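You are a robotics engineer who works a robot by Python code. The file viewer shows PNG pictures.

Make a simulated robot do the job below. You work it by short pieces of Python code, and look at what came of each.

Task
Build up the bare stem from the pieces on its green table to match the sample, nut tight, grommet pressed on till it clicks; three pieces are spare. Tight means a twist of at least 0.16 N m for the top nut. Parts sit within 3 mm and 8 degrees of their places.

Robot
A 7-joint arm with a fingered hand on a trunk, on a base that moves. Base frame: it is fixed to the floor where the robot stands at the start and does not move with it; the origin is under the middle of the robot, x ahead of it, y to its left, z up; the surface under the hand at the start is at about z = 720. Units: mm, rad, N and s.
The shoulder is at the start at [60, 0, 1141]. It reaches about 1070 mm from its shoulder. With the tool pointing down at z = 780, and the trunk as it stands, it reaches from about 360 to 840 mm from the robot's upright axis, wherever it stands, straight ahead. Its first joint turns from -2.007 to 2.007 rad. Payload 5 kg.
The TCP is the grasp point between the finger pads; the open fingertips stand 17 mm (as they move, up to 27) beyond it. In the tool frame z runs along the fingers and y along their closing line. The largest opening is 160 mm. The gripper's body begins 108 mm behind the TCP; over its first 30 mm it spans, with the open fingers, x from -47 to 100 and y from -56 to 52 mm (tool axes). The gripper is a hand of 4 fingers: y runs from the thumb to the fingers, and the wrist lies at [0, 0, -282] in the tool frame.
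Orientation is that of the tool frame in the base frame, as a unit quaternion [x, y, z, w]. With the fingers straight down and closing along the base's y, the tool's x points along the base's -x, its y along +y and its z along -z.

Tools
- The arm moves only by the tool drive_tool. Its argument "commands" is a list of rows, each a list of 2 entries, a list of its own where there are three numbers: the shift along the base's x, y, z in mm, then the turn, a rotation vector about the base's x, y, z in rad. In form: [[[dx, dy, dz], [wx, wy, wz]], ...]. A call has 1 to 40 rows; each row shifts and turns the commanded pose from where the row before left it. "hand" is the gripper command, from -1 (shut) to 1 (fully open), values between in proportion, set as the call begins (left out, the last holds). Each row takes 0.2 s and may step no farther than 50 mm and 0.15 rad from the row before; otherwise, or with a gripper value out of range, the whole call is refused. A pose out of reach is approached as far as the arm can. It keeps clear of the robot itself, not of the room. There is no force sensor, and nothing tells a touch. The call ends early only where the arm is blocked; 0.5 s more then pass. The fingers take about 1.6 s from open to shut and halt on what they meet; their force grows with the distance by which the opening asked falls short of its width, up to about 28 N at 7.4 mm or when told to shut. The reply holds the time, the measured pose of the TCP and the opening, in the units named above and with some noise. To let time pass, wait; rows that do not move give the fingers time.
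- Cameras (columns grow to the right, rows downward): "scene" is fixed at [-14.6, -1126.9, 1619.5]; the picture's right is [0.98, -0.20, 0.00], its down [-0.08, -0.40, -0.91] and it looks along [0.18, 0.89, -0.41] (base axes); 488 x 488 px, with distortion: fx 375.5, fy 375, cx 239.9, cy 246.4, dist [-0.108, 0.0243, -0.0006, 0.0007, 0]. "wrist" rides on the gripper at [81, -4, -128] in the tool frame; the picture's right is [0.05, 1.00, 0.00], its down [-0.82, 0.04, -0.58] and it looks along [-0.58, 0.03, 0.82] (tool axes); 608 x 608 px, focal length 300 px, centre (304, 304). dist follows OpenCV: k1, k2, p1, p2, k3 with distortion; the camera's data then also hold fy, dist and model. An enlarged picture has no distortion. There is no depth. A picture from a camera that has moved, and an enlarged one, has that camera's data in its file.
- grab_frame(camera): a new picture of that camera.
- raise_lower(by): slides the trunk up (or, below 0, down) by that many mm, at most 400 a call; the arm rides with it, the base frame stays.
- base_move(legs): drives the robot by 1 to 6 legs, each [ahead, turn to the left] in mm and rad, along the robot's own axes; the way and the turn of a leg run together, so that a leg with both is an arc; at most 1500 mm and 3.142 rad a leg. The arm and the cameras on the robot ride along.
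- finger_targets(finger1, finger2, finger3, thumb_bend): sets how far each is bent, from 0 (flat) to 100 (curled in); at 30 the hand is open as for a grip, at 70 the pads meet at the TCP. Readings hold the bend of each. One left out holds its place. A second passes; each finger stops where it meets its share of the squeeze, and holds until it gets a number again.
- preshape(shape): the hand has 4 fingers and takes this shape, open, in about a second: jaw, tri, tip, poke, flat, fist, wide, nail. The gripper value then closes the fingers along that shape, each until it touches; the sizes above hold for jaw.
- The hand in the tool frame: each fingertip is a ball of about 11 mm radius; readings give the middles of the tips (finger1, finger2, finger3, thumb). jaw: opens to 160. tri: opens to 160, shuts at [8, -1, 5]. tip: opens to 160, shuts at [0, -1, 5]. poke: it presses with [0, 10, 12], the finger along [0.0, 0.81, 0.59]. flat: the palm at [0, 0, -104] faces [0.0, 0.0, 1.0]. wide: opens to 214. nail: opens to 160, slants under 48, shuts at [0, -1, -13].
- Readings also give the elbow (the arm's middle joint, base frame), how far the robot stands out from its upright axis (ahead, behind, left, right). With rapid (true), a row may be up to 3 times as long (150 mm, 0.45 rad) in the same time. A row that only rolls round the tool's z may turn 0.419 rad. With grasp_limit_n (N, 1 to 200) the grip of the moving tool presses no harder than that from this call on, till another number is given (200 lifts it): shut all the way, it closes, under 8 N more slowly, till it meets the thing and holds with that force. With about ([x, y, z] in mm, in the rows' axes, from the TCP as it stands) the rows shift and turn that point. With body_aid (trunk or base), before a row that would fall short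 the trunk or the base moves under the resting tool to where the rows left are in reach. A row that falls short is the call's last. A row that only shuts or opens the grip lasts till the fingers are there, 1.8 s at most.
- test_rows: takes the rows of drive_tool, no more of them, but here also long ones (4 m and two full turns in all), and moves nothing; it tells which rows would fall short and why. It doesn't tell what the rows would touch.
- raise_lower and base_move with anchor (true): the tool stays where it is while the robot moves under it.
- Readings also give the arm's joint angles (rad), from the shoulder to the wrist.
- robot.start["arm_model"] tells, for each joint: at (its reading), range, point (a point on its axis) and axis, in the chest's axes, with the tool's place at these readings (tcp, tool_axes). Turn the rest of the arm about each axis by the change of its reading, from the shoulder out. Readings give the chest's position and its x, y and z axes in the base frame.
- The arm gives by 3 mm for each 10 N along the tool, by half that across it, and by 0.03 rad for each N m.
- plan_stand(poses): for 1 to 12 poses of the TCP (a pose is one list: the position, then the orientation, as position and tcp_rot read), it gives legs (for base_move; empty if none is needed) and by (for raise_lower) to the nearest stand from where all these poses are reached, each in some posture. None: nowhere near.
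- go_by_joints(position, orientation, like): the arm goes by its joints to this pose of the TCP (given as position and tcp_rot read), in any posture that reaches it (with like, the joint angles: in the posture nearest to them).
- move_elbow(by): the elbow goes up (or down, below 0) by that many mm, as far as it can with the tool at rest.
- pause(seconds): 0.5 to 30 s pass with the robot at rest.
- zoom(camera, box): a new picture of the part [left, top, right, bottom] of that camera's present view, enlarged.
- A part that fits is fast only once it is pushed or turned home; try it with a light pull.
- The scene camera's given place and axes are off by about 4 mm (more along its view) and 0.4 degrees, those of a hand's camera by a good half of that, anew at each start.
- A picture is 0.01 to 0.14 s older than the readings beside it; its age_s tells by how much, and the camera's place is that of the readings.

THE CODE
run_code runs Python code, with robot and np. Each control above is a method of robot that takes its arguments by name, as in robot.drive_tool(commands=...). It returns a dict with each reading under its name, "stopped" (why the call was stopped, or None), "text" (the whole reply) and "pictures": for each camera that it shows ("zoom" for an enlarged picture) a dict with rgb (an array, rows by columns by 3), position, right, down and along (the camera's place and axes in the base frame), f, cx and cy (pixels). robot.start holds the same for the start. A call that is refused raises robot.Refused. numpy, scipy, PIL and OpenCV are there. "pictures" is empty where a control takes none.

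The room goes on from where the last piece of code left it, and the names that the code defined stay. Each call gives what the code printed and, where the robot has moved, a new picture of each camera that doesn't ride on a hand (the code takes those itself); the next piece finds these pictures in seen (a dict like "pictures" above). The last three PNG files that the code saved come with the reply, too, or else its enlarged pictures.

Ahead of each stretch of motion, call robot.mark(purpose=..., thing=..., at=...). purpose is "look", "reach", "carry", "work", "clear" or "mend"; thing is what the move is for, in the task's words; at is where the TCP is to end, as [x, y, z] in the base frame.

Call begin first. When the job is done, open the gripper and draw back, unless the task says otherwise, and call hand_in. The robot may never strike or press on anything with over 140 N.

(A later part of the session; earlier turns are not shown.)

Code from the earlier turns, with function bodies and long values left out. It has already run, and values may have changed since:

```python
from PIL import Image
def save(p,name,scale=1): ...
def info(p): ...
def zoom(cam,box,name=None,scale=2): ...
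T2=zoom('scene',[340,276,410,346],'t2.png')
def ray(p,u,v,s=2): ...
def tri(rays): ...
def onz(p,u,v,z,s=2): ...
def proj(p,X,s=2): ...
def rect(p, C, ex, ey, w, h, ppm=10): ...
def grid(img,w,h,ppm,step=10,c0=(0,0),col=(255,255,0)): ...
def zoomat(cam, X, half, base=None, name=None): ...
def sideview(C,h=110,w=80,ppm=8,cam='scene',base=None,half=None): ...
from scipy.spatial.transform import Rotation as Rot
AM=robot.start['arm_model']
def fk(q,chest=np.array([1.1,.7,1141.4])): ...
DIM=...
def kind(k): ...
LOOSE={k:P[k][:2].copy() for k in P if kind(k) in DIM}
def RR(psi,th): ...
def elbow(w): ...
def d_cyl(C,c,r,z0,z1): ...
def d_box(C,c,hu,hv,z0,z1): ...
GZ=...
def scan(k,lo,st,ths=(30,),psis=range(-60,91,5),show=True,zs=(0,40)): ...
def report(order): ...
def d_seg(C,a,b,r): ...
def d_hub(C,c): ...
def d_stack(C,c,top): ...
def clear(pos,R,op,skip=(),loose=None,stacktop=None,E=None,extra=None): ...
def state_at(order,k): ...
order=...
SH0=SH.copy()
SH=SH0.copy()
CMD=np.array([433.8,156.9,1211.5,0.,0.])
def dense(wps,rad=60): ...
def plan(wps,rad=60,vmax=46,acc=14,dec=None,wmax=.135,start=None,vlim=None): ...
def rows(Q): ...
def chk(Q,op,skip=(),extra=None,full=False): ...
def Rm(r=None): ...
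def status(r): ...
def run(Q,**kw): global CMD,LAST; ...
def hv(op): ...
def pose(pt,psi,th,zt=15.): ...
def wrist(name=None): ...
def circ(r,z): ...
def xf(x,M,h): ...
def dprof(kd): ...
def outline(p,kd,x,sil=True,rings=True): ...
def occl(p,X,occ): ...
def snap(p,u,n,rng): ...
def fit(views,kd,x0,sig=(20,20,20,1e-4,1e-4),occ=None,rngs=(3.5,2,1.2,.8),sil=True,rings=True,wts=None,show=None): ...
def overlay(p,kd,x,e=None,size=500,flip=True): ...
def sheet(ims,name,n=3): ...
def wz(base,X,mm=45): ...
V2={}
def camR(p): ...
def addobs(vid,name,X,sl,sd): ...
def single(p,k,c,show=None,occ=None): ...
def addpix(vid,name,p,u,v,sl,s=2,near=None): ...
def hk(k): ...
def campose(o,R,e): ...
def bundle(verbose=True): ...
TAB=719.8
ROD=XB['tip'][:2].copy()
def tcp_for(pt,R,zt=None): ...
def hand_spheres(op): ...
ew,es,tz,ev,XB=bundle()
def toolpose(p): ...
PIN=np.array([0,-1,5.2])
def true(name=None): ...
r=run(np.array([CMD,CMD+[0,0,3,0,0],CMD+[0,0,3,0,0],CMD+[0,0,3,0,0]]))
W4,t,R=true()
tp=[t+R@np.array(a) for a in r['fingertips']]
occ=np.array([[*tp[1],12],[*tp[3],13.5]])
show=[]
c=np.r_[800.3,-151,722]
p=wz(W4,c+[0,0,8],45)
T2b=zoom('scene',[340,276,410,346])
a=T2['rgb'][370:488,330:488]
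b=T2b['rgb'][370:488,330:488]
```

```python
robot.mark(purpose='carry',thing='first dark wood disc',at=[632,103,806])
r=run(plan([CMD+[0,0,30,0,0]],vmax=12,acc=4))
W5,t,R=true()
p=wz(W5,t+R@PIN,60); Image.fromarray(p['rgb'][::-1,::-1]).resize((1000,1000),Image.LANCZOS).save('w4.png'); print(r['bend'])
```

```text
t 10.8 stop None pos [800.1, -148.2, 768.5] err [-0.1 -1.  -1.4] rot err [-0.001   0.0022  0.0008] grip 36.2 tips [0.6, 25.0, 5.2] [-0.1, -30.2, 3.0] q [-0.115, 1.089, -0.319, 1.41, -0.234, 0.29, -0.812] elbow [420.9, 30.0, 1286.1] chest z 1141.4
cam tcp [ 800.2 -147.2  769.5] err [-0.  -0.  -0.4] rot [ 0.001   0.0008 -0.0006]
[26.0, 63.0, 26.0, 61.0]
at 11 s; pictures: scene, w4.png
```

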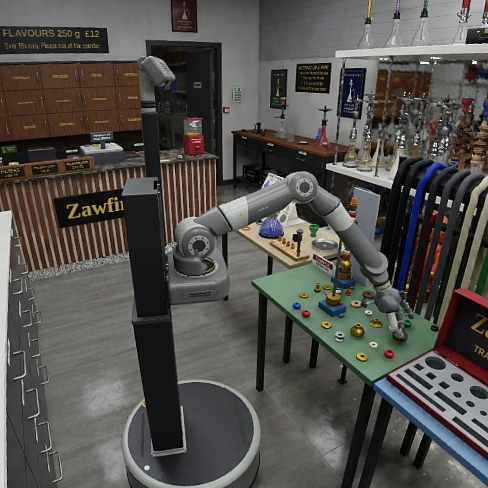

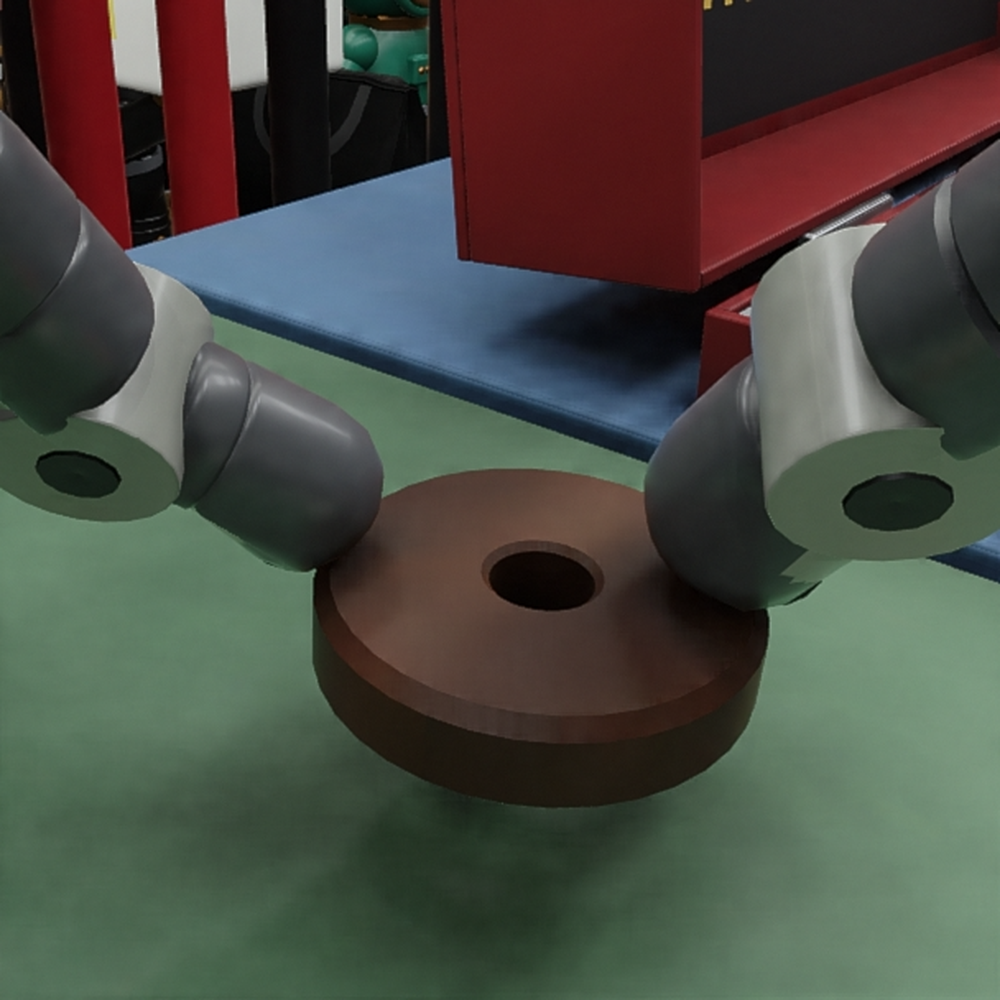

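```python
W5,t,R=true(); print(r['fingertips']); tp=[t+R@np.array(a) for a in r['fingertips']]; print(np.round(tp,1))
show=[]
c=np.r_[799,-153,743]; p=wz(W5,c+[0,0,8],50); ps=zoomat('scene',c+[0,0,10],16)
occ=np.array([[*tp[1],12],[*tp[3],13.5]])
x,e,n=fit([p],'wood',c,sig=(20,20,20,.3,.3),show=show,occ=occ,rngs=(6,4,2,1.2,.8)); print(np.round(x,3),e,n)
show.append(overlay(ps,'wood',x))
sheet(show,'fit.png',2)
wrist('w4.png')
```

```text
cam tcp [ 800.2 -147.2  769.5] err [-0.  -0.  -0.4] rot [ 0.001   0.0008 -0.0006]
[[30.4, 96.3, 3.8], [0.6, 25.0, 5.2], [-30.2, 95.9, 4.5], [-0.1, -30.2, 3.0]]
[[ 840.2  -56.3  751.1]
 [ 817.2 -128.8  764.7]
 [ 881.6  -89.2  780.7]
 [ 782.8 -172.   766.9]]
[ 7.98408e+02 -1.53826e+02  7.42375e+02  1.30000e-02 -5.60000e-02] 0.05 114
at 11 s; pictures: fit.png, w4.png
```

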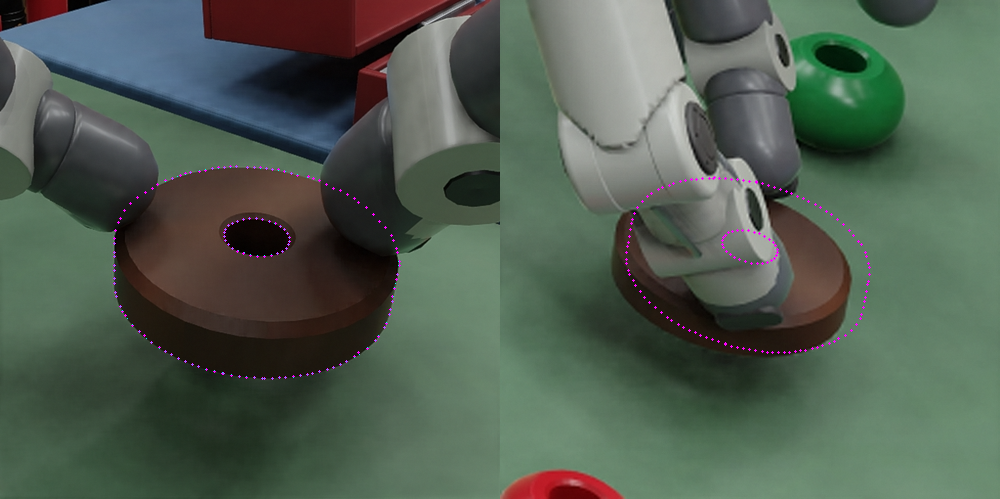

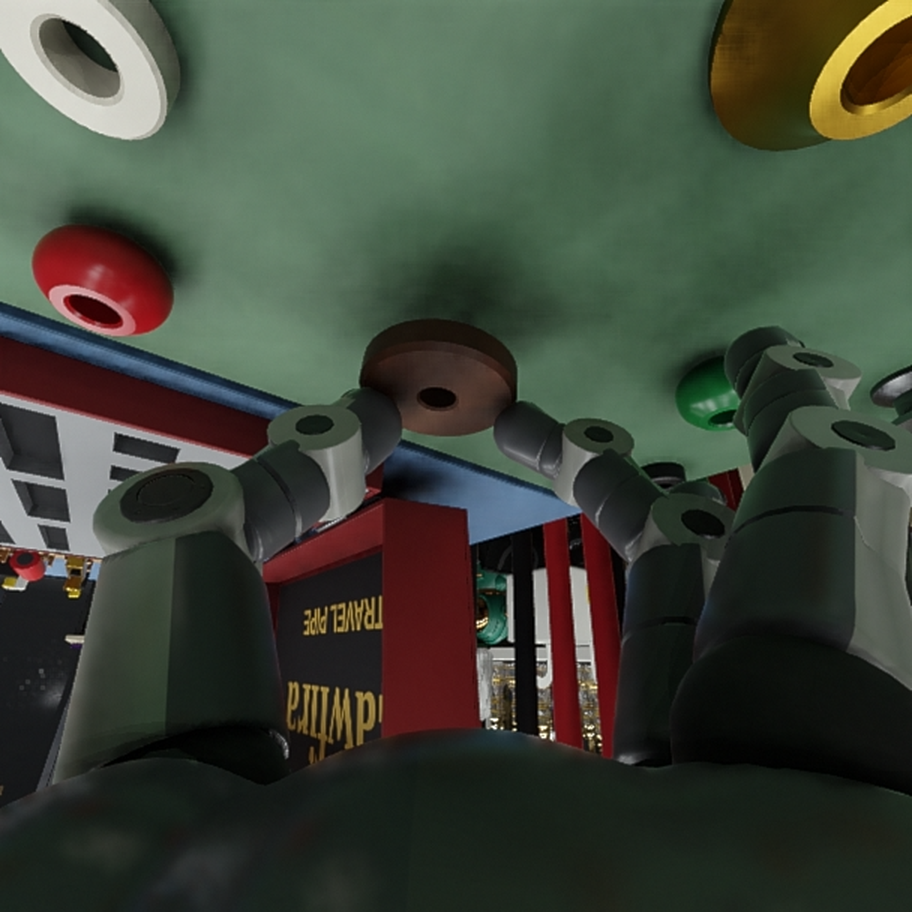

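```python
robot.mark(purpose='mend',thing='first dark wood disc',at=[797,-151,738])
r=run(plan([CMD+[0,0,-19,0,0]],vmax=8,acc=4))
r=run(np.array([CMD,CMD]),hand=hv(74)); print(r['bend'],r['fingertips'][0])
W6,t,R=true()
show=[]; c=np.r_[798.4,-153.8,TAB]; p=wz(W6,c+[0,0,8],50)
x,e,n=fit([p],'wood',c,sig=(20,20,20,1e-4,1e-4),show=show,rngs=(6,4,2,1.2,.8)); print(np.round(x,2),e,n)
sheet(show,'fit.png',1)
```

```text
t 12.1 stop None pos [800.9, -146.4, 749.9] err [ 0.7  0.8 -1. ] rot err [-0.001   0.0022  0.0008] grip 36.2 tips [0.6, 25.0, 5.2] [-0.1, -30.2, 3.0] q [-0.117, 1.127, -0.323, 1.395, -0.227, 0.269, -0.792] elbow [423.3, 31.1, 1273.5] chest z 1141.4
t 13.3 stop None pos [801.0, -146.2, 750.2] err [ 0.8  1.  -0.7] rot err [-0.001   0.0022  0.0008] grip 72.9 tips [-0.4, 47.3, 7.0] [0.3, -48.8, 3.6] q [-0.117, 1.126, -0.323, 1.395, -0.227, 0.269, -0.794] elbow [423.3, 31.1, 1273.5] chest z 1141.4
[3.0, 52.0, 3.0, 52.0] [29.2, 121.0, -11.4]
cam tcp [ 799.5 -147.   751.2] err [-0.6  0.2  0.3] rot [0.0002 0.0014 0.0008]
[ 798.39 -154.03  721.29    0.     -0.  ] 0.07 140
at 13 s; pictures: scene, fit.png
```

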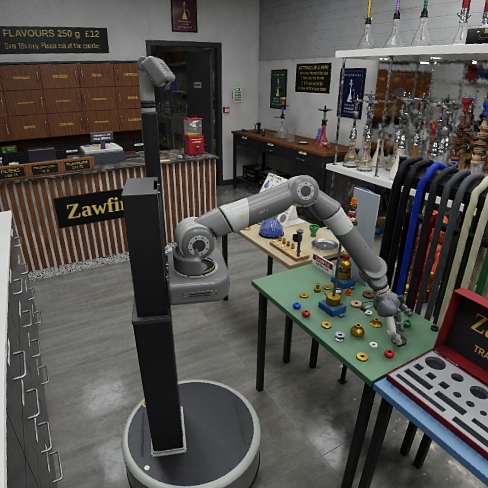

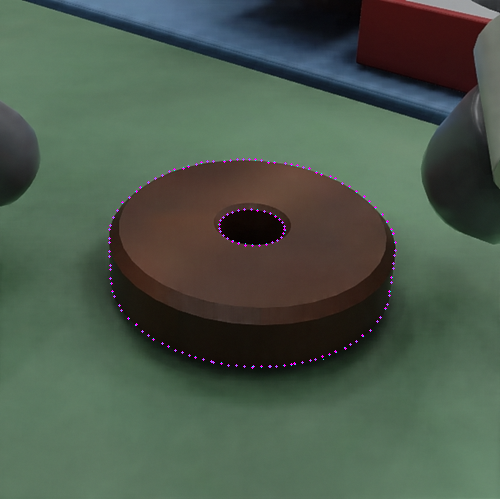

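```python
ROLL=0.
def RR(psi,th,roll=None):
    roll=(ROLL*min(1,abs(th)/30.)) if roll is None else roll
    return (Rot.from_euler('z',psi,degrees=True)*Rot.from_euler('x',roll,degrees=True)*Rot.from_euler('y',-th,degrees=True)).as_matrix()@np.diag([-1.,1,-1])
Ra=RR(-38,30); ROLL=1.5; Rb=RR(-38,30); wroll=Rot.from_matrix(Rb@Ra.T).as_rotvec()
TAB=720.6
g=pose([798.9,-154.2,TAB+11.8],-38,30); print(g)
Q=plan([g+[0,0,8,0,0],g],rad=5,vmax=6,acc=3,dec=2); R_=rows(Q)
for i in range(3): R_[i][1]=[float(a) for a in wroll/3]
LAST=r=robot.drive_tool(commands=R_); CMD=Q[-1].copy(); status(r)
W7,t,R=true()
show=[]; c=np.r_[798.4,-153.8,TAB]; p=wz(W7,c+[0,0,8],60)
x,e,n=fit([p],'wood',c,sig=(20,20,20,1e-4,1e-4),show=show,rngs=(6,4,2,1.2,.8)); print(np.round(x,2),e,n,'tcp above table',t[2]-x[2])
Image.fromarray(p['rgb'][::-1,::-1]).resize((1000,1000),Image.LANCZOS).save('w4.png')
print(np.round(fk(r['joint angles'],np.array([0,0,1141.4]))[0],1),r['fingertips'])
```

```text
[ 797.39404622 -151.9044329   736.92796587  -38.           30.        ]
t 14.6 stop None pos [796.2, -152.8, 739.8] err [-1.2 -0.9  2.9] rot err [-0.0078  0.0002 -0.0006] grip 73.2 tips [-0.4, 47.3, 7.0] [0.3, -49.7, 4.9] q [-0.098, 1.14, -0.311, 1.403, -0.215, 0.22, -0.782] elbow [428.3, 23.2, 1267.2] chest z 1141.6
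cam tcp [ 797.8 -152.   741.3] err [ 0.4 -0.1  4.4] rot [-0.0091 -0.0012 -0.0017]
[ 798.56 -153.66  721.56   -0.     -0.  ] 0.07 140 tcp above table 19.767012906459854
[ 797.8 -151.5  739.5] [[29.3, 122.0, -12.8], [-0.4, 47.3, 7.0], [-30.2, 121.6, -13.0], [0.3, -49.7, 4.9]]
at 15 s; pictures: scene, w4.png
```

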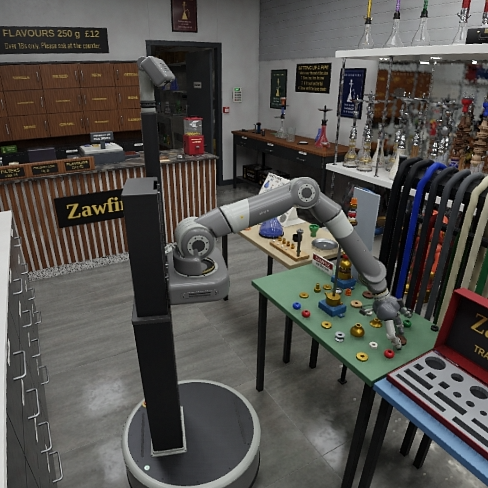

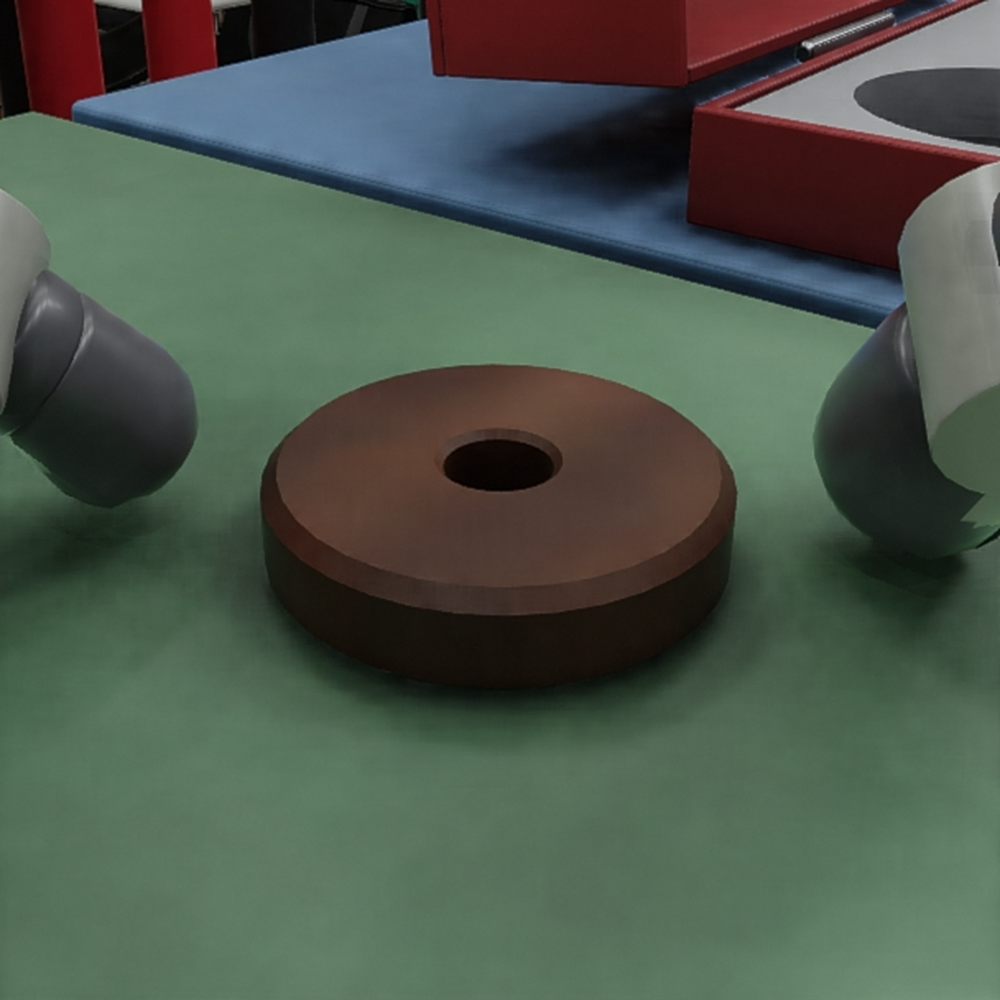

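```python
Ra=RR(-38,30); ROLL=0.5; Rb=RR(-38,30); wroll=Rot.from_matrix(Rb@Ra.T).as_rotvec()
LAST=r=robot.drive_tool(commands=[[[0,0,2.2],[float(a) for a in wroll]]]); CMD[2]+=2.2; status(r)
r=run(np.array([CMD,CMD]),hand=hv(50),grasp_limit_n=20); print(r['bend'],r['fingertips'][0])
W8,t,R=true()
p=wz(W8,t+R@PIN,60); Image.fromarray(p['rgb'][::-1,::-1]).resize((1000,1000),Image.LANCZOS).save('w4.png')
```

```text
t 15.3 stop None pos [797.8, -151.2, 740.3] err [0.4 0.7 1.2] rot err [-0.0045  0.0038 -0.0005] grip 73.7 tips [-0.4, 47.3, 7.0] [0.3, -49.7, 4.9] q [-0.105, 1.143, -0.318, 1.391, -0.222, 0.244, -0.787] elbow [428.5, 28.6, 1264.0] chest z 1141.4
t 16.4 stop None pos [796.1, -153.3, 743.8] err [-1.3 -1.4  4.7] rot err [-0.004  -0.0005  0.0003] grip 45.7 tips [-0.1, 27.5, 4.2] [-0.1, -33.9, 2.6] q [-0.103, 1.136, -0.318, 1.4, -0.223, 0.241, -0.789] elbow [425.4, 25.6, 1266.0] chest z 1141.8
[14.0, 62.0, 14.0, 58.0] [29.8, 110.0, -2.9]
cam tcp [ 796.7 -152.   744.6] err [-0.7 -0.1  5.5] rot [-0.0037 -0.002   0.0016]
at 16 s; pictures: scene, w4.png
```

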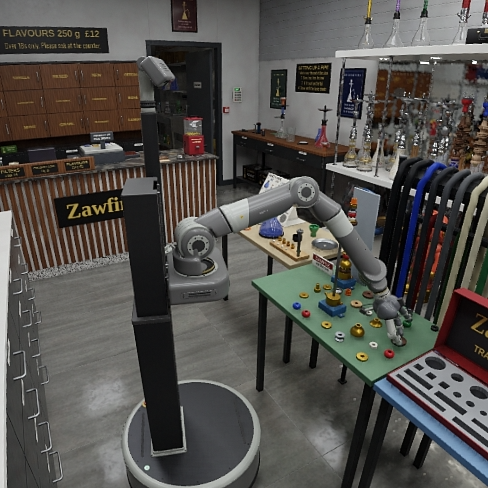

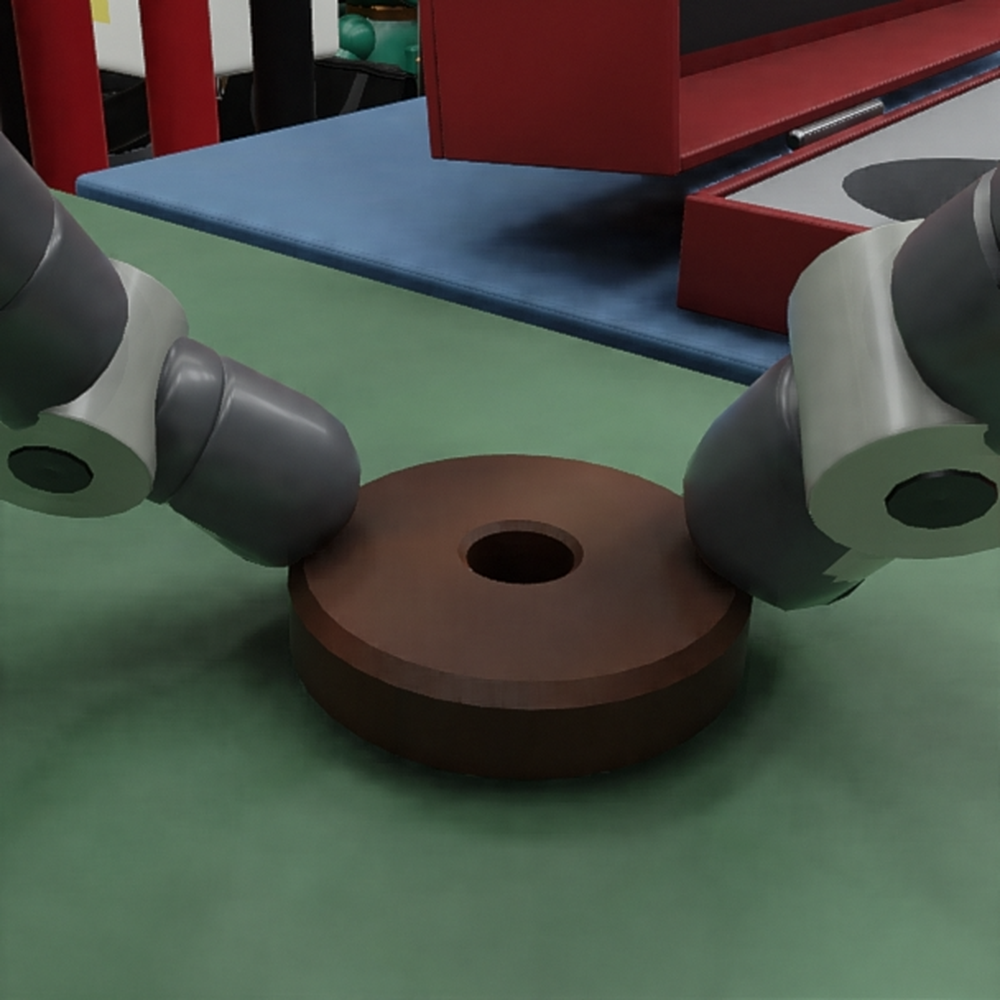

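```python
def fingers(f2,th,f13=0):
    global LAST
    LAST=robot.finger_targets(finger1=f13,finger2=f2,finger3=f13,thumb_bend=th); status(LAST); print(LAST['bend'],LAST['fingertips'][0],LAST['fingertips'][2]); return LAST
def look(name='w4.png',mm=60):
    W,t,R=true(); p=wz(W,t+R@PIN,mm); Image.fromarray(p['rgb'][::-1,::-1]).resize((900,900),Image.LANCZOS).save(name); return W,t,R,p
r=fingers(53,53)
W9,t,R,p=look()
x,e,n=fit([p],'wood',c,sig=(20,20,20,1e-4,1e-4),rngs=(6,4,2,1.2,.8)); print(np.round(x,2),e,n,'tcp above table',t[2]-x[2],'pinch',t+R@PIN)
```

```text
t 17.7 stop None pos [795.2, -153.8, 738.9] err [-2.2 -1.9 -0.2] rot err [-0.0016  0.0049 -0.002 ] grip 149.1 tips [0.4, 45.3, 4.0] [-0.1, -33.9, 2.6] q [-0.103, 1.143, -0.316, 1.396, -0.222, 0.243, -0.787] elbow [427.2, 22.5, 1267.7] chest z 1142.2
[0.0, 53.0, 7.0, 58.0] [29.4, 126.5, -16.2] [-30.0, 116.9, -7.8]
cam tcp [ 796.5 -151.8  739.3] err [-0.9  0.1  0.1] rot [-0.0006  0.0033 -0.0002]
[ 800.72 -148.78  720.4     0.      0.  ] 0.1 140 tcp above table 18.873889676931753 pinch [ 797.94293613 -154.17820786  734.75803266]
at 18 s; pictures: scene, w4.png
```

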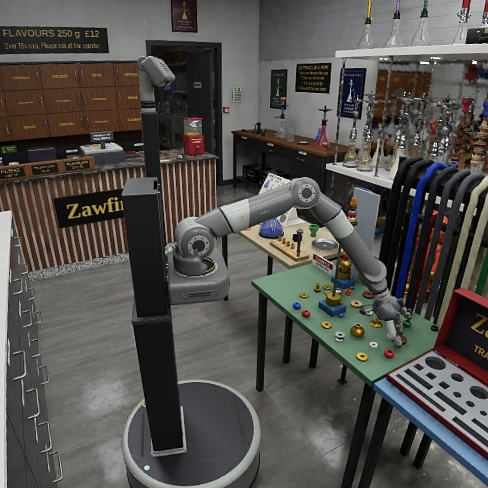

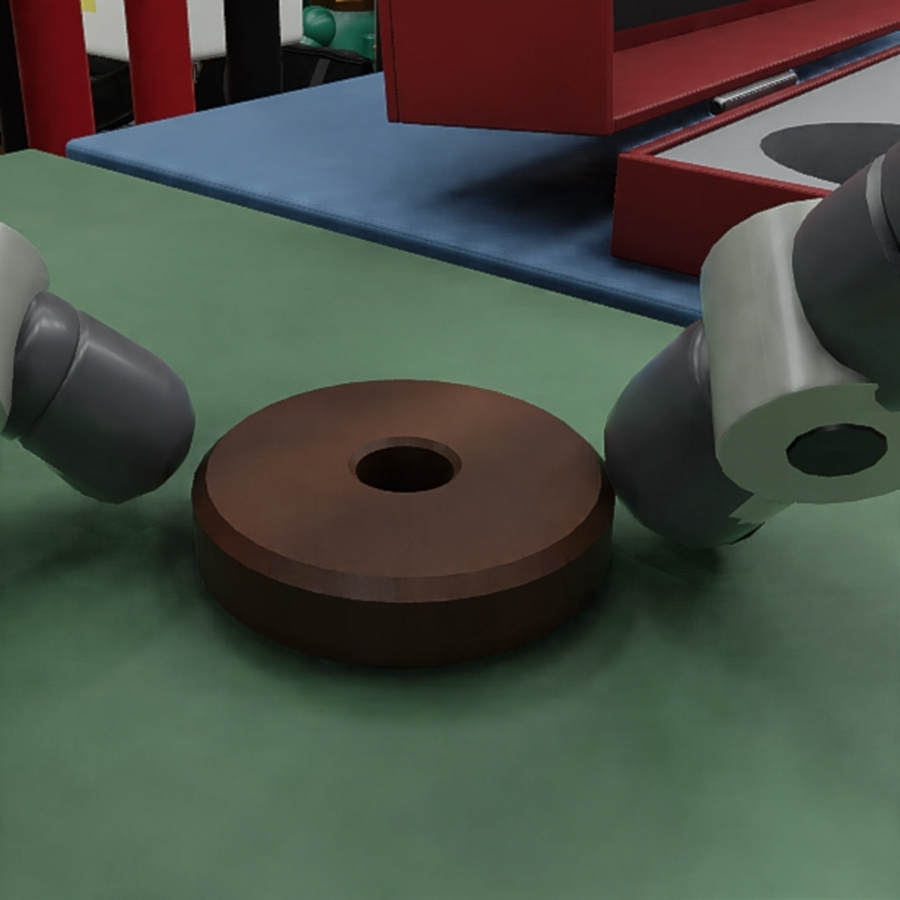

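```python
Ra=RR(-38,30); ROLL=0.; Rb=RR(-38,30); wroll=Rot.from_matrix(Rb@Ra.T).as_rotvec()
LAST=r=robot.drive_tool(commands=[[[0,0,-1.6],[float(a) for a in wroll]]],grasp_limit_n=10); CMD[2]-=1.6; status(r)
r=fingers(62,60)
W9,t,R,p=look()
tp=[t+R@np.array(a) for a in r['fingertips']];occ=np.array([[*tp[1],12],[*tp[3],13.5]])
x,e,n=fit([p],'wood',x,sig=(20,20,20,.2,.2),occ=occ,rngs=(6,4,2,1.2,.8)); print(np.round(x,3),e,n,'tips over disc bottom',tp[1][2]-x[2],tp[3][2]-x[2])
```

```text
t 18.6 stop None pos [797.8, -151.1, 739.1] err [0.4 0.8 1.6] rot err [-0.0031  0.0003 -0.002 ] grip 164.6 tips [0.4, 45.3, 4.0] [0.7, -46.7, 2.6] q [-0.117, 1.15, -0.33, 1.388, -0.223, 0.25, -0.78] elbow [427.9, 29.2, 1267.1] chest z 1142.3
t 19.9 stop None pos [797.0, -152.8, 738.9] err [-0.4 -0.9  1.4] rot err [-0.0084  0.0001  0.0009] grip 160.1 tips [0.2, 38.7, 5.5] [0.1, -42.1, 3.6] q [-0.115, 1.148, -0.332, 1.391, -0.223, 0.248, -0.78] elbow [427.9, 29.2, 1267.1] chest z 1142.3
[0.0, 56.0, 5.0, 56.0] [29.7, 128.8, -18.8] [-29.9, 119.3, -10.4]
cam tcp [ 798.2 -152.4  740.3] err [ 0.8 -0.5  2.8] rot [-0.0083 -0.0034 -0.0016]
[ 7.98490e+02 -1.53353e+02  7.21256e+02  5.00000e-03 -1.00000e-03] 0.07 136 tips over disc bottom 14.009536949357994 16.056419874587277
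at 20 s; pictures: scene, w4.png
```

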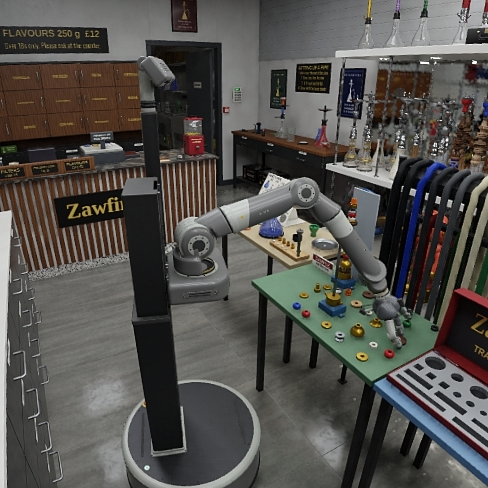

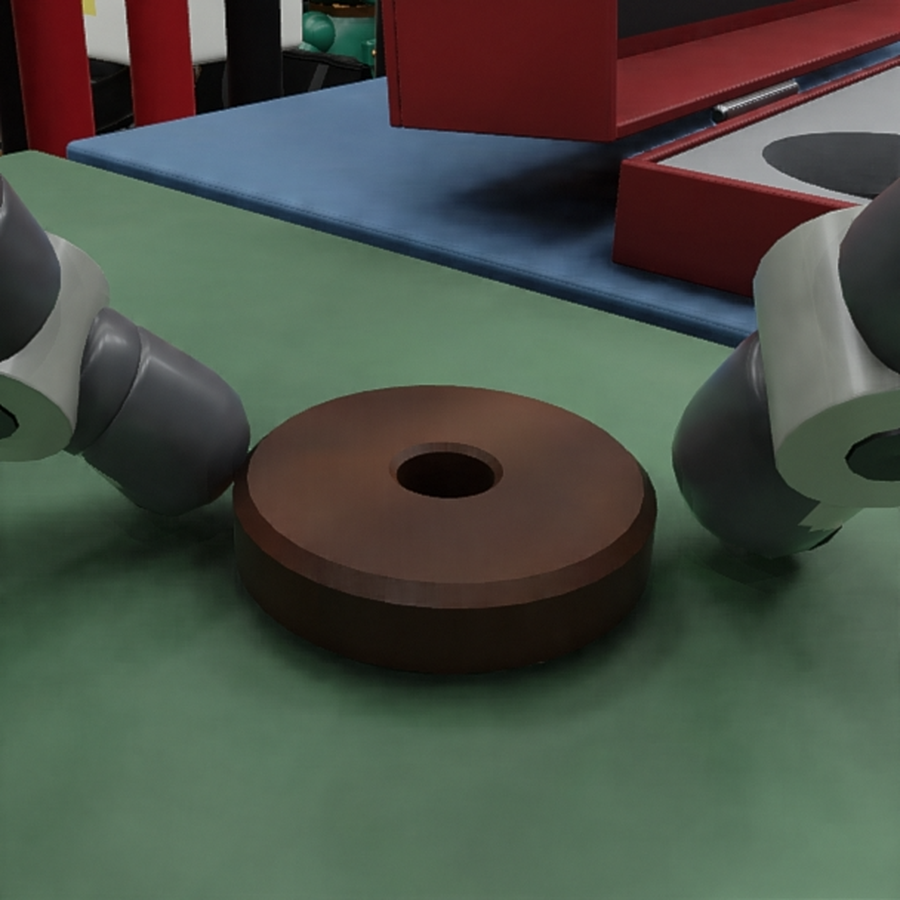

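```python
c1=CMD+[0,0,1.8,0,0]
r=run(np.array([CMD,c1,c1,c1])); print(r['bend'],r['fingertips'])
W9,t,R,p=look()
tp=[t+R@np.array(a) for a in r['fingertips']];occ=np.array([[*tp[1],12],[*tp[3],13.5]])
x,e,n=fit([p],'wood',x,sig=(20,20,20,.2,.2),occ=occ,rngs=(6,4,2,1.2,.8)); print(np.round(x,3),e,n,'tips over disc bottom',tp[1][2]-x[2],tp[3][2]-x[2])
```

```text
t 20.6 stop None pos [797.0, -152.4, 739.2] err [-0.4 -0.5 -0.1] rot err [-0.0024 -0.0019  0.0005] grip 159.5 tips [0.4, 37.8, 7.3] [0.7, -41.6, 4.5] q [-0.112, 1.145, -0.326, 1.395, -0.223, 0.243, -0.782] elbow [430.0, 26.1, 1265.4] chest z 1142.2
[0.0, 56.0, 8.0, 56.0] [[29.7, 128.8, -18.8], [0.4, 37.8, 7.3], [-30.0, 114.9, -7.2], [0.7, -41.6, 4.5]]
cam tcp [ 798.1 -152.6  740.6] err [ 0.7 -0.7  1.3] rot [-0.0014 -0.004  -0.0005]
[ 7.98221e+02 -1.54021e+02  7.21280e+02  6.00000e-03  2.00000e-03] 0.06 133 tips over disc bottom 12.851044047529285 15.01203665183175
at 21 s; pictures: scene, w4.png
```

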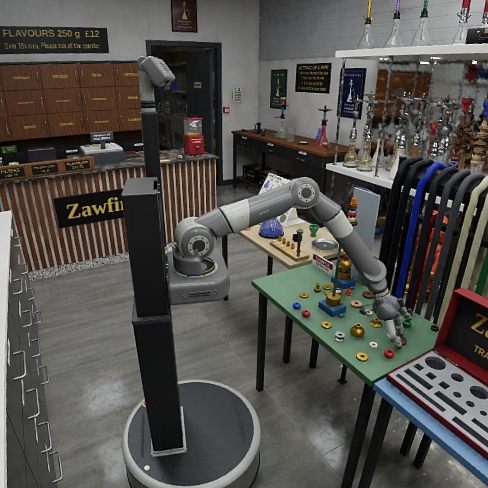

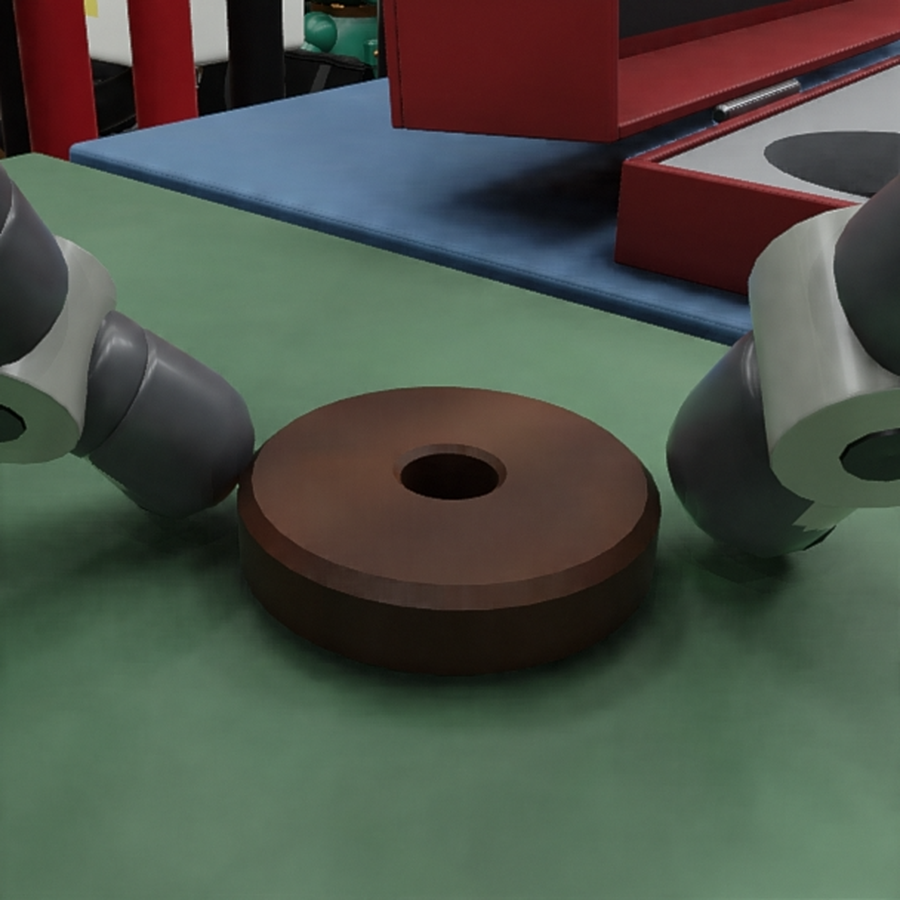

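```python
robot.mark(purpose='carry',thing='first dark wood disc',at=[632,103,806])
r=run(plan([CMD+[0,0,16,0,0]],vmax=6,acc=1.5)); print(r['bend'],r['fingertips'])
W9,t,R,p=look()
tp=[t+R@np.array(a) for a in r['fingertips']];occ=np.array([[*tp[1],12],[*tp[3],13.5]])
x,e,n=fit([p],'wood',x+[0,0,15,0,0],sig=(20,20,20,.2,.2),occ=occ,rngs=(6,4,2,1.2,.8)); print(np.round(x,3),e,n,'tips over disc bottom',tp[1][2]-x[2],tp[3][2]-x[2])
```

```text
t 22.5 stop None pos [795.7, -152.7, 753.5] err [-1.7 -0.8 -1.8] rot err [-0.0024 -0.0019  0.0005] grip 156.4 tips [0.4, 37.8, 7.3] [0.1, -37.9, 4.6] q [-0.11, 1.112, -0.323, 1.412, -0.23, 0.26, -0.794] elbow [424.2, 28.2, 1276.1] chest z 1142.2
[0.0, 56.0, 1.0, 58.0] [[29.7, 128.8, -18.8], [0.4, 37.8, 7.3], [-30.2, 123.9, -13.8], [0.1, -37.9, 4.6]]
cam tcp [ 798.2 -152.4  754.9] err [ 0.8 -0.5 -0.4] rot [-0.0014 -0.0015 -0.001 ]
[ 7.99097e+02 -1.52782e+02  7.36406e+02 -2.75000e-01 -2.05000e-01] 0.15 49 tips over disc bottom 11.998936678530413 14.495719119257387
at 22 s; pictures: scene, w4.png
```

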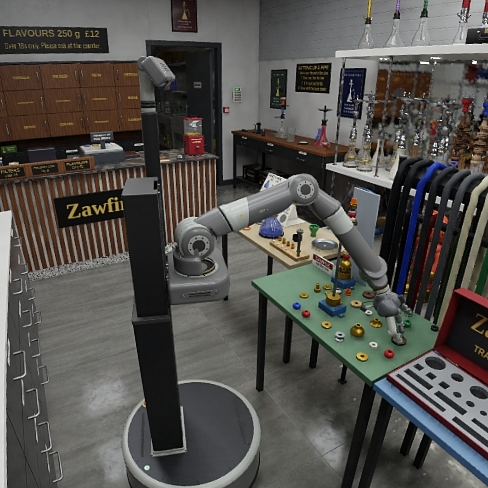

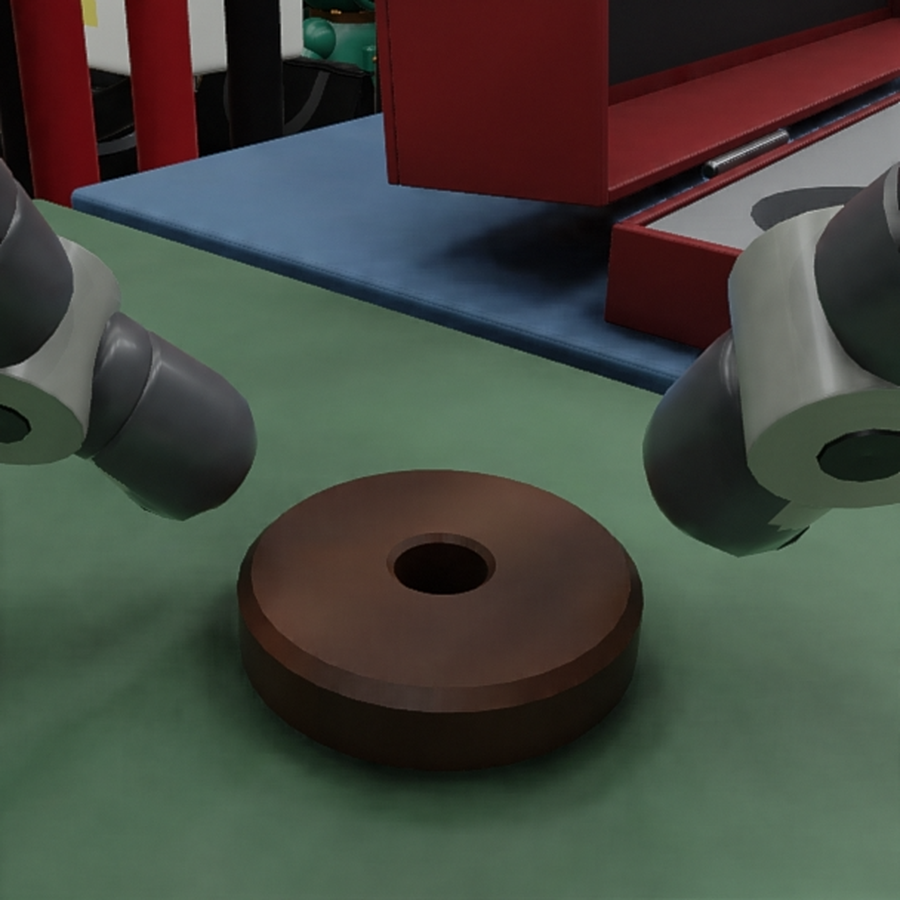

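```python
LOOSE['wood3']=np.array([798.8,-153.8]); TAB=720.5
def hand_spheres(op,sweep=True):
    S=[]
    def chain(pts,r):
        for a,b in zip(pts[:-1],pts[1:]):
            for t in np.linspace(0,1,4): S.append(list(np.array(a)*(1-t)+np.array(b)*t)+[r])
    h=op/2+11
    S.append([0,h,6,11]); chain([[0,h+13,-12],[0,h*.7+40,-45],[0,40,-105]],14)
    S.append([0,-h-2,4.5,13]); chain([[0,-h-14,-14],[0,-h*.7-42,-45],[0,-40,-105]],16)
    for x in (30,-30):
        S.append([x,124,-14,11]); chain([[x,112,-28],[x,88,-58],[x,40,-105]],13)
    S+= [[0,0,-138,50],[0,-25,-125,32],[20,28,-125,28],[-20,28,-125,28],[86,-4,-134,20],[60,-4,-136,10],[0,0,-190,33],[0,0,-230,40],[0,0,-282,56]]
    if sweep:
        for x in (30,-30): S+=[[x,110,-3,11],[x,96,4,11],[x,88,7,11],[x,90,-18,13]]
    return np.array(S,float)
SWIV=0.
def elbow(w):
    d=w-SH;L=np.linalg.norm(d);u=d/L
    if L>770: return None
    a=(390**2-396**2+L*L)/(2*L);h=np.sqrt(390**2-a*a)
    n=np.array([0,0,1.])-u[2]*u;n/=np.linalg.norm(n);m=np.cross(n,u)
    return SH+a*u+h*(n*np.cos(np.radians(SWIV))+m*np.sin(np.radians(SWIV)))
GZ.update(wood=12.5,brass=12.5,white=12.5,spool=12.5,red=12.8,blue=12.8)
def scan2(k,lo,st,psis=range(-180,180,10),ths=(0,),sw=(0,15)):
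    global SWIV
    res=[]
    for th in ths:
      for psi in psis:
        R=RR(psi,th);pos=tcp_for([*lo[k],TAB+GZ[kind(k)]],R); cs=[]
        for SWIV in sw: cs.append(clear(pos,R,DIM[kind(k)][0]+14,skip=(k,),loose=lo,stacktop=st))
        c=min(cs); res.append((int(c[0]),psi,th,c[1]))
    SWIV=0; return sorted(res,reverse=True)
for sh in [(120,0,0),(140,0,120),(160,0,200),(140,80,120),(140,-80,120)]:
    SH=SH0+sh; print('shift',sh)
    for k in ['cone','wood2','wood1','white1','bell','spool2','brassB','grommet']:
        lo,st=state_at(order,k); print('  ',k,scan2(k,lo,st)[:4])
SH=SH0.copy()
```

```text
shift (120, 0, 0)
   cone [(8, 10, 0, 'brassB/47'), (4, -150, 0, 'light/51'), (2, -160, 0, 'light/47'), (1, -170, 0, 'block/49')]
   wood2 [(0, 160, 0, 'green/18'), (0, 70, 0, 'rod/arm'), (0, -30, 0, 'rod/arm'), (0, -40, 0, 'rod/arm')]
   wood1 [(-2, 70, 0, 'rod/arm'), (-3, 170, 0, 'rod/arm'), (-3, -50, 0, 'rod/arm'), (-3, -60, 0, 'rod/arm')]
   white1 [(2, 170, 0, 'rod/arm'), (2, -150, 0, 'rod/arm'), (2, -160, 0, 'rod/arm'), (2, -170, 0, 'rod/arm')]
   bell [(45, 100, 0, 'spool1/18'), (39, 110, 0, 'white1/9'), (36, 90, 0, 'lug/49'), (32, 120, 0, 'white1/9')]
   spool2 [(21, 90, 0, 'rod/arm'), (21, 80, 0, 'rod/arm'), (21, 70, 0, 'rod/arm'), (20, 60, 0, 'rod/arm')]
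   brassB [(14, 50, 0, 'samp/44'), (13, 40, 0, 'samp/44'), (13, 30, 0, 'samp/44'), (13, 20, 0, 'samp/44')]
   grommet [(-11, 100, 0, 'stack/arm'), (-11, 90, 0, 'stack/arm'), (-11, 80, 0, 'stack/arm'), (-11, 70, 0, 'stack/arm')]
shift (140, 0, 120)
   cone [(8, 10, 0, 'brassB/47'), (4, -150, 0, 'light/51'), (2, -160, 0, 'light/47'), (1, -170, 0, 'block/49')]
   wood2 [(27, -40, 0, 'wood1/47'), (23, -50, 0, 'rack/27'), (23, -70, 0, 'white1/10'), (22, -80, 0, 'rack/18')]
   wood1 [(17, -80, 0, 'rack/18'), (17, -170, 0, 'shub/13'), (12, -60, 0, 'board/24'), (12, -70, 0, 'samp/40')]
   white1 [(22, -100, 0, 'rod/arm'), (21, 140, 0, 'rod/arm'), (21, 130, 0, 'rod/arm'), (21, -50, 0, 'rod/arm')]
   bell [(45, 100, 0, 'spool1/18'), (39, 110, 0, 'white1/9'), (36, 90, 0, 'lug/49'), (32, 120, 0, 'white1/9')]
   spool2 [(-99, 170, 0, 'reach'), (-99, 160, 0, 'reach'), (-99, 150, 0, 'reach'), (-99, 140, 0, 'reach')]
   brassB [(14, 50, 0, 'samp/44'), (13, 40, 0, 'samp/44'), (13, 30, 0, 'samp/44'), (13, 20, 0, 'samp/44')]
   grommet [(6, 90, 0, 'stack/arm'), (6, 80, 0, 'stack/arm'), (6, 70, 0, 'stack/arm'), (6, 60, 0, 'stack/arm')]
shift (160, 0, 200)
   cone [(8, 10, 0, 'brassB/47'), (4, -150, 0, 'light/51'), (2, -160, 0, 'light/47'), (1, -170, 0, 'block/49')]
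   wood2 [(27, -40, 0, 'wood1/47'), (23, -50, 0, 'rack/27'), (23, -70, 0, 'white1/10'), (22, -80, 0, 'rack/18')]
   wood1 [(17, -80, 0, 'rack/18'), (17, -170, 0, 'shub/13'), (12, -60, 0, 'board/24'), (12, -70, 0, 'samp/40')]
   white1 [(33, -60, 0, 'rod/arm'), (33, -70, 0, 'rod/arm'), (32, -50, 0, 'stack/40'), (31, 130, 0, 'light/9')]
   bell [(45, 100, 0, 'spool1/18'), (39, 110, 0, 'white1/9'), (36, 90, 0, 'lug/49'), (32, 120, 0, 'white1/9')]
   spool2 [(-99, 170, 0, 'reach'), (-99, 160, 0, 'reach'), (-99, 150, 0, 'reach'), (-99, 140, 0, 'reach')]
   brassB [(14, 50, 0, 'samp/44'), (13, 40, 0, 'samp/44'), (13, 30, 0, 'samp/44'), (13, 20, 0, 'samp/44')]
   grommet [(15, 80, 0, 'samp/44'), (14, 70, 0, 'samp/44'), (14, 60, 0, 'samp/44'), (13, 50, 0, 'samp/39')]
shift (140, 80, 120)
   cone [(8, 10, 0, 'brassB/47'), (4, -150, 0, 'light/51'), (2, -160, 0, 'light/47'), (1, -170, 0, 'block/49')]
   wood2 [(27, -40, 0, 'wood1/47'), (23, -50, 0, 'rack/27'), (23, -70, 0, 'white1/10'), (22, -80, 0, 'rack/18')]
   wood1 [(17, -80, 0, 'rack/18'), (17, -170, 0, 'shub/13'), (12, -60, 0, 'board/24'), (12, -70, 0, 'samp/40')]
   white1 [(18, 150, 0, 'rod/arm'), (18, 140, 0, 'rod/arm'), (18, 130, 0, 'rod/arm'), (18, -40, 0, 'rod/arm')]
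   bell [(45, 100, 0, 'spool1/18'), (39, 110, 0, 'white1/9'), (36, 90, 0, 'lug/49'), (32, 120, 0, 'white1/9')]
   spool2 [(-99, 170, 0, 'reach'), (-99, 160, 0, 'reach'), (-99, 150, 0, 'reach'), (-99, 140, 0, 'reach')]
   brassB [(14, 50, 0, 'samp/44'), (13, 40, 0, 'samp/44'), (13, 30, 0, 'samp/44'), (13, 20, 0, 'samp/44')]
   grommet [(15, 80, 0, 'samp/44'), (14, 70, 0, 'samp/44'), (14, 60, 0, 'samp/44'), (13, 50, 0, 'samp/39')]
shift (140, -80, 120)
   cone [(8, 10, 0, 'brassB/47'), (4, -150, 0, 'light/51'), (2, -160, 0, 'light/47'), (1, -170, 0, 'block/49')]
   wood2 [(27, -40, 0, 'wood1/47'), (23, -50, 0, 'rack/27'), (23, -70, 0, 'white1/10'), (22, -80, 0, 'rack/18')]
   wood1 [(5, -130, 0, 'rod/arm'), (5, -140, 0, 'rod/arm'), (5, -160, 0, 'rod/arm'), (5, -170, 0, 'rod/arm')]
   white1 [(25, 140, 0, 'rod/arm'), (25, 130, 0, 'rod/arm'), (25, -60, 0, 'rod/arm'), (25, -70, 0, 'rod/arm')]
   bell [(45, 100, 0, 'spool1/18'), (39, 110, 0, 'white1/9'), (36, 90, 0, 'lug/49'), (32, 120, 0, 'white1/9')]
   spool2 [(-99, 170, 0, 'reach'), (-99, 160, 0, 'reach'), (-99, 150, 0, 'reach'), (-99, 140, 0, 'reach')]
   brassB [(14, 50, 0, 'samp/44'), (13, 40, 0, 'samp/44'), (13, 30, 0, 'samp/44'), (13, 20, 0, 'samp/44')]
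   grommet [(-13, 110, 0, 'stack/arm'), (-13, 100, 0, 'stack/arm'), (-13, 90, 0, 'stack/arm'), (-13, 80, 0, 'stack/arm')]
at 22 s; pictures: none, as the robot has not moved
```

```python
def P7(q): return [float(a) for a in q[:3]]+[float(a) for a in Rot.from_matrix(RR(*q[3:])).as_quat()]
def gp(k,psi,th=0): return pose([*LOOSE[k],TAB+GZ[kind(k)]],psi,th)
keys={'blue':gp('blue',30),'red1':gp('red1',0),'spool2':gp('spool2',60),'wood1':gp('wood1',-80),'wood2':gp('wood2',-40),'top':pose([*ROD,1145],-20,0),'bot':pose([*ROD,800],-20,30),'brassD':gp('brassD',0)}
for names in (list(keys),['blue','red1','wood1','wood2','top','bot'],['spool2']):
    print(names,robot.plan_stand(poses=[P7(keys[n]) for n in names])['text'])
# how near can the tool get, upright, from this stand?
for rad in (380,360,340,320,300):
    for z in (738,538):
        d=np.array([rad,60,z])-CMD[:3]; w=Rot.from_matrix(RR(0,0)@RR(*CMD[3:]).T).as_rotvec()
        print(rad,z,robot.test_rows(commands=[[[0,0,200],[float(a) for a in w]],[[float(d[0]),float(d[1]),0],[0,0,0]],[[0,0,float(d[2]-200)],[0,0,0]]])['text'][:230].replace('\n',' | '))
```

```text
['blue', 'red1', 'spool2', 'wood1', 'wood2', 'top', 'bot', 'brassD'] legs: [[0.0, -0.244], [309.2, 0.0], [0.0, 0.244]]
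by: 100.0
['blue', 'red1', 'wood1', 'wood2', 'top', 'bot'] legs: [[0.0, 0.321], [237.2, 0.0], [0.0, -0.321]]
by: 100.0
['spool2'] legs: [[300.0, 0.0]]
by: 0.0
380 738 every row is in reach | fingertips at the last pose, as now bent (base frame): [[349.0, 189.0, 756.0], [379.0, 97.0, 730.0], [409.0, 184.0, 751.0], [379.0, 22.0, 733.0]]
380 538 every row is in reach | fingertips at the last pose, as now bent (base frame): [[349.0, 189.0, 556.0], [379.0, 97.0, 530.0], [409.0, 184.0, 551.0], [379.0, 22.0, 533.0]]
360 738 every row is in reach | fingertips at the last pose, as now bent (base frame): [[329.0, 189.0, 756.0], [359.0, 97.0, 730.0], [389.0, 184.0, 751.0], [359.0, 22.0, 733.0]]
360 538 every row is in reach | fingertips at the last pose, as now bent (base frame): [[329.0, 189.0, 556.0], [359.0, 97.0, 530.0], [389.0, 184.0, 551.0], [359.0, 22.0, 533.0]]
340 738 would fall short: row 3 (row 3: joint 4 at its end (1 is at the shoulder); short by 207.0 mm and 0.0 rad; another posture of the arm reaches the last pose; with body_aid the robot looks for a place from which the rows are in reach
340 538 would fall short: row 3 (row 3: joint 4 at its end (1 is at the shoulder); short by 406.0 mm and 0.0 rad; another posture of the arm reaches the last pose; with body_aid the robot looks for a place from which the rows are in reach
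320 738 would fall short: row 2, 3 (row 2: joint 4 at its end (1 is at the shoulder); short by 22.0 mm and 0.0 rad; the last pose is in reach with the trunk moved by 50.0 mm; with body_aid the robot looks for a place from which the rows a
320 538 would fall short: row 2, 3 (row 2: joint 4 at its end (1 is at the shoulder); short by 22.0 mm and 0.0 rad; another posture of the arm reaches the last pose; with body_aid the robot looks for a place from which the rows are in rea
300 738 would fall short: row 2, 3 (row 2: joint 4 at its end (1 is at the shoulder); short by 44.0 mm and 0.0 rad; the last pose is in reach with the trunk moved by 50.0 mm; with body_aid the robot looks for a place from which the rows a
300 538 would fall short: row 2, 3 (row 2: joint 4 at its end (1 is at the shoulder); short by 44.0 mm and 0.0 rad; another posture of the arm reaches the last pose; with body_aid the robot looks for a place from which the rows are in rea
at 22 s; pictures: scene
```

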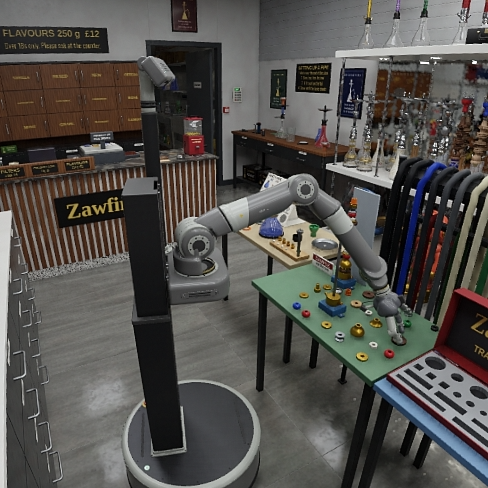

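```python
LIM=np.array(AM['range'])
def fkj(q,chest):
    R=np.eye(3);t=np.zeros(3);pts=[];ax=[]
    for i in range(7):
        p=R@np.array(AM['point'][i])+t; a=R@np.array(AM['axis'][i]); a/=np.linalg.norm(a); pts.append(p+chest); ax.append(a)
        Ri=Rot.from_rotvec(a*(q[i]-AM['at'][i])).as_matrix(); R=Ri@R; t=Ri@(t-p)+p
    tcp=R@np.array(AM['tcp'])+t+chest
    J=np.array([np.r_[np.cross(a,tcp-p)/400,a] for a,p in zip(ax,pts)]).T
    return tcp,R@np.array(AM['tool_axes']).T,np.array(pts),J
def simq(Q,q,chest,sub=3,kn=0.,qr=None,W=np.ones(7)):
    q=np.array(q,float); out=[q.copy()]
    for a,b in zip(Q[:-1],Q[1:]):
        for s in np.arange(1,sub+1)/sub:
            c=a+(b-a)*s; Rt=RR(*c[3:])
            for it in range(2):
                t,R,pts,J=fkj(q,chest); e=np.r_[(c[:3]-t)/400,Rot.from_matrix(Rt@R.T).as_rotvec()]
                Ji=(W[:,None]*J.T)@np.linalg.inv((J*W)@J.T+1e-5*np.eye(6)); q+=Ji@e
                if kn and it==0: q+=kn*(np.eye(7)-Ji@J)@(qr-q)
        out.append(q.copy())
    return np.array(out)
ch0=np.array([0,0,1141.4]); q0=np.array(robot.start['joint angles'])
gA=np.array([795.738,-141.845,799.49,-38,30])
QA=plan([[540,-110,1060,-15,18],gA+[-10,0,75,0,0],gA],rad=[150,50],start=np.array([433.8,156.9,1211.5,0,0]))
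print('real [-0.14, 1.018, -0.332, 1.47, -0.232, 0.309, -0.826] elbow [405.6, 35.6, 1313.7]')
for kn,qr in [(0,None),(.02,q0),(.2,q0),(.02,LIM.mean(1)),(.2,LIM.mean(1))]:
    q=simq(QA,q0,ch0,kn=kn,qr=qr)[-1]; print(kn,np.round(q,2),np.round(fkj(q,ch0)[2][3]))
for q4 in (2.566,2.45,2.4):
    q=q0.copy();q[3]=q4;p=fkj(q,ch0)[2];print(q4,np.linalg.norm(p[5]-p[1]))
for q4 in (.035,.2,.4,.6):
    q=q0.copy();q[3]=q4;p=fkj(q,ch0)[2];print(q4,np.linalg.norm(p[5]-p[1]))
```

```text
real [-0.14, 1.018, -0.332, 1.47, -0.232, 0.309, -0.826] elbow [405.6, 35.6, 1313.7]
0 [-0.14  1.03 -0.34  1.46 -0.19  0.31 -0.86] [ 408.   37. 1310.]
0.02 [-0.14  1.02 -0.34  1.46 -0.21  0.31 -0.85] [ 408.   35. 1311.]
0.2 [-0.14  1.03 -0.34  1.46 -0.19  0.31 -0.86] [ 408.   36. 1310.]
0.02 [-0.11  1.02 -0.29  1.46 -0.33  0.32 -0.76] [ 408.   27. 1313.]
0.2 [-0.06  1.01 -0.22  1.46 -0.51  0.33 -0.62] [ 407.   13. 1316.]
2.566 297.2417431930794
2.45 338.7821410769246
2.4 356.3448345474893
0.035 781.1818691590603
0.2 783.9145621019388
0.4 780.0792105937259
0.6 768.4500748941732
at 22 s; pictures: none, as the robot has not moved
```

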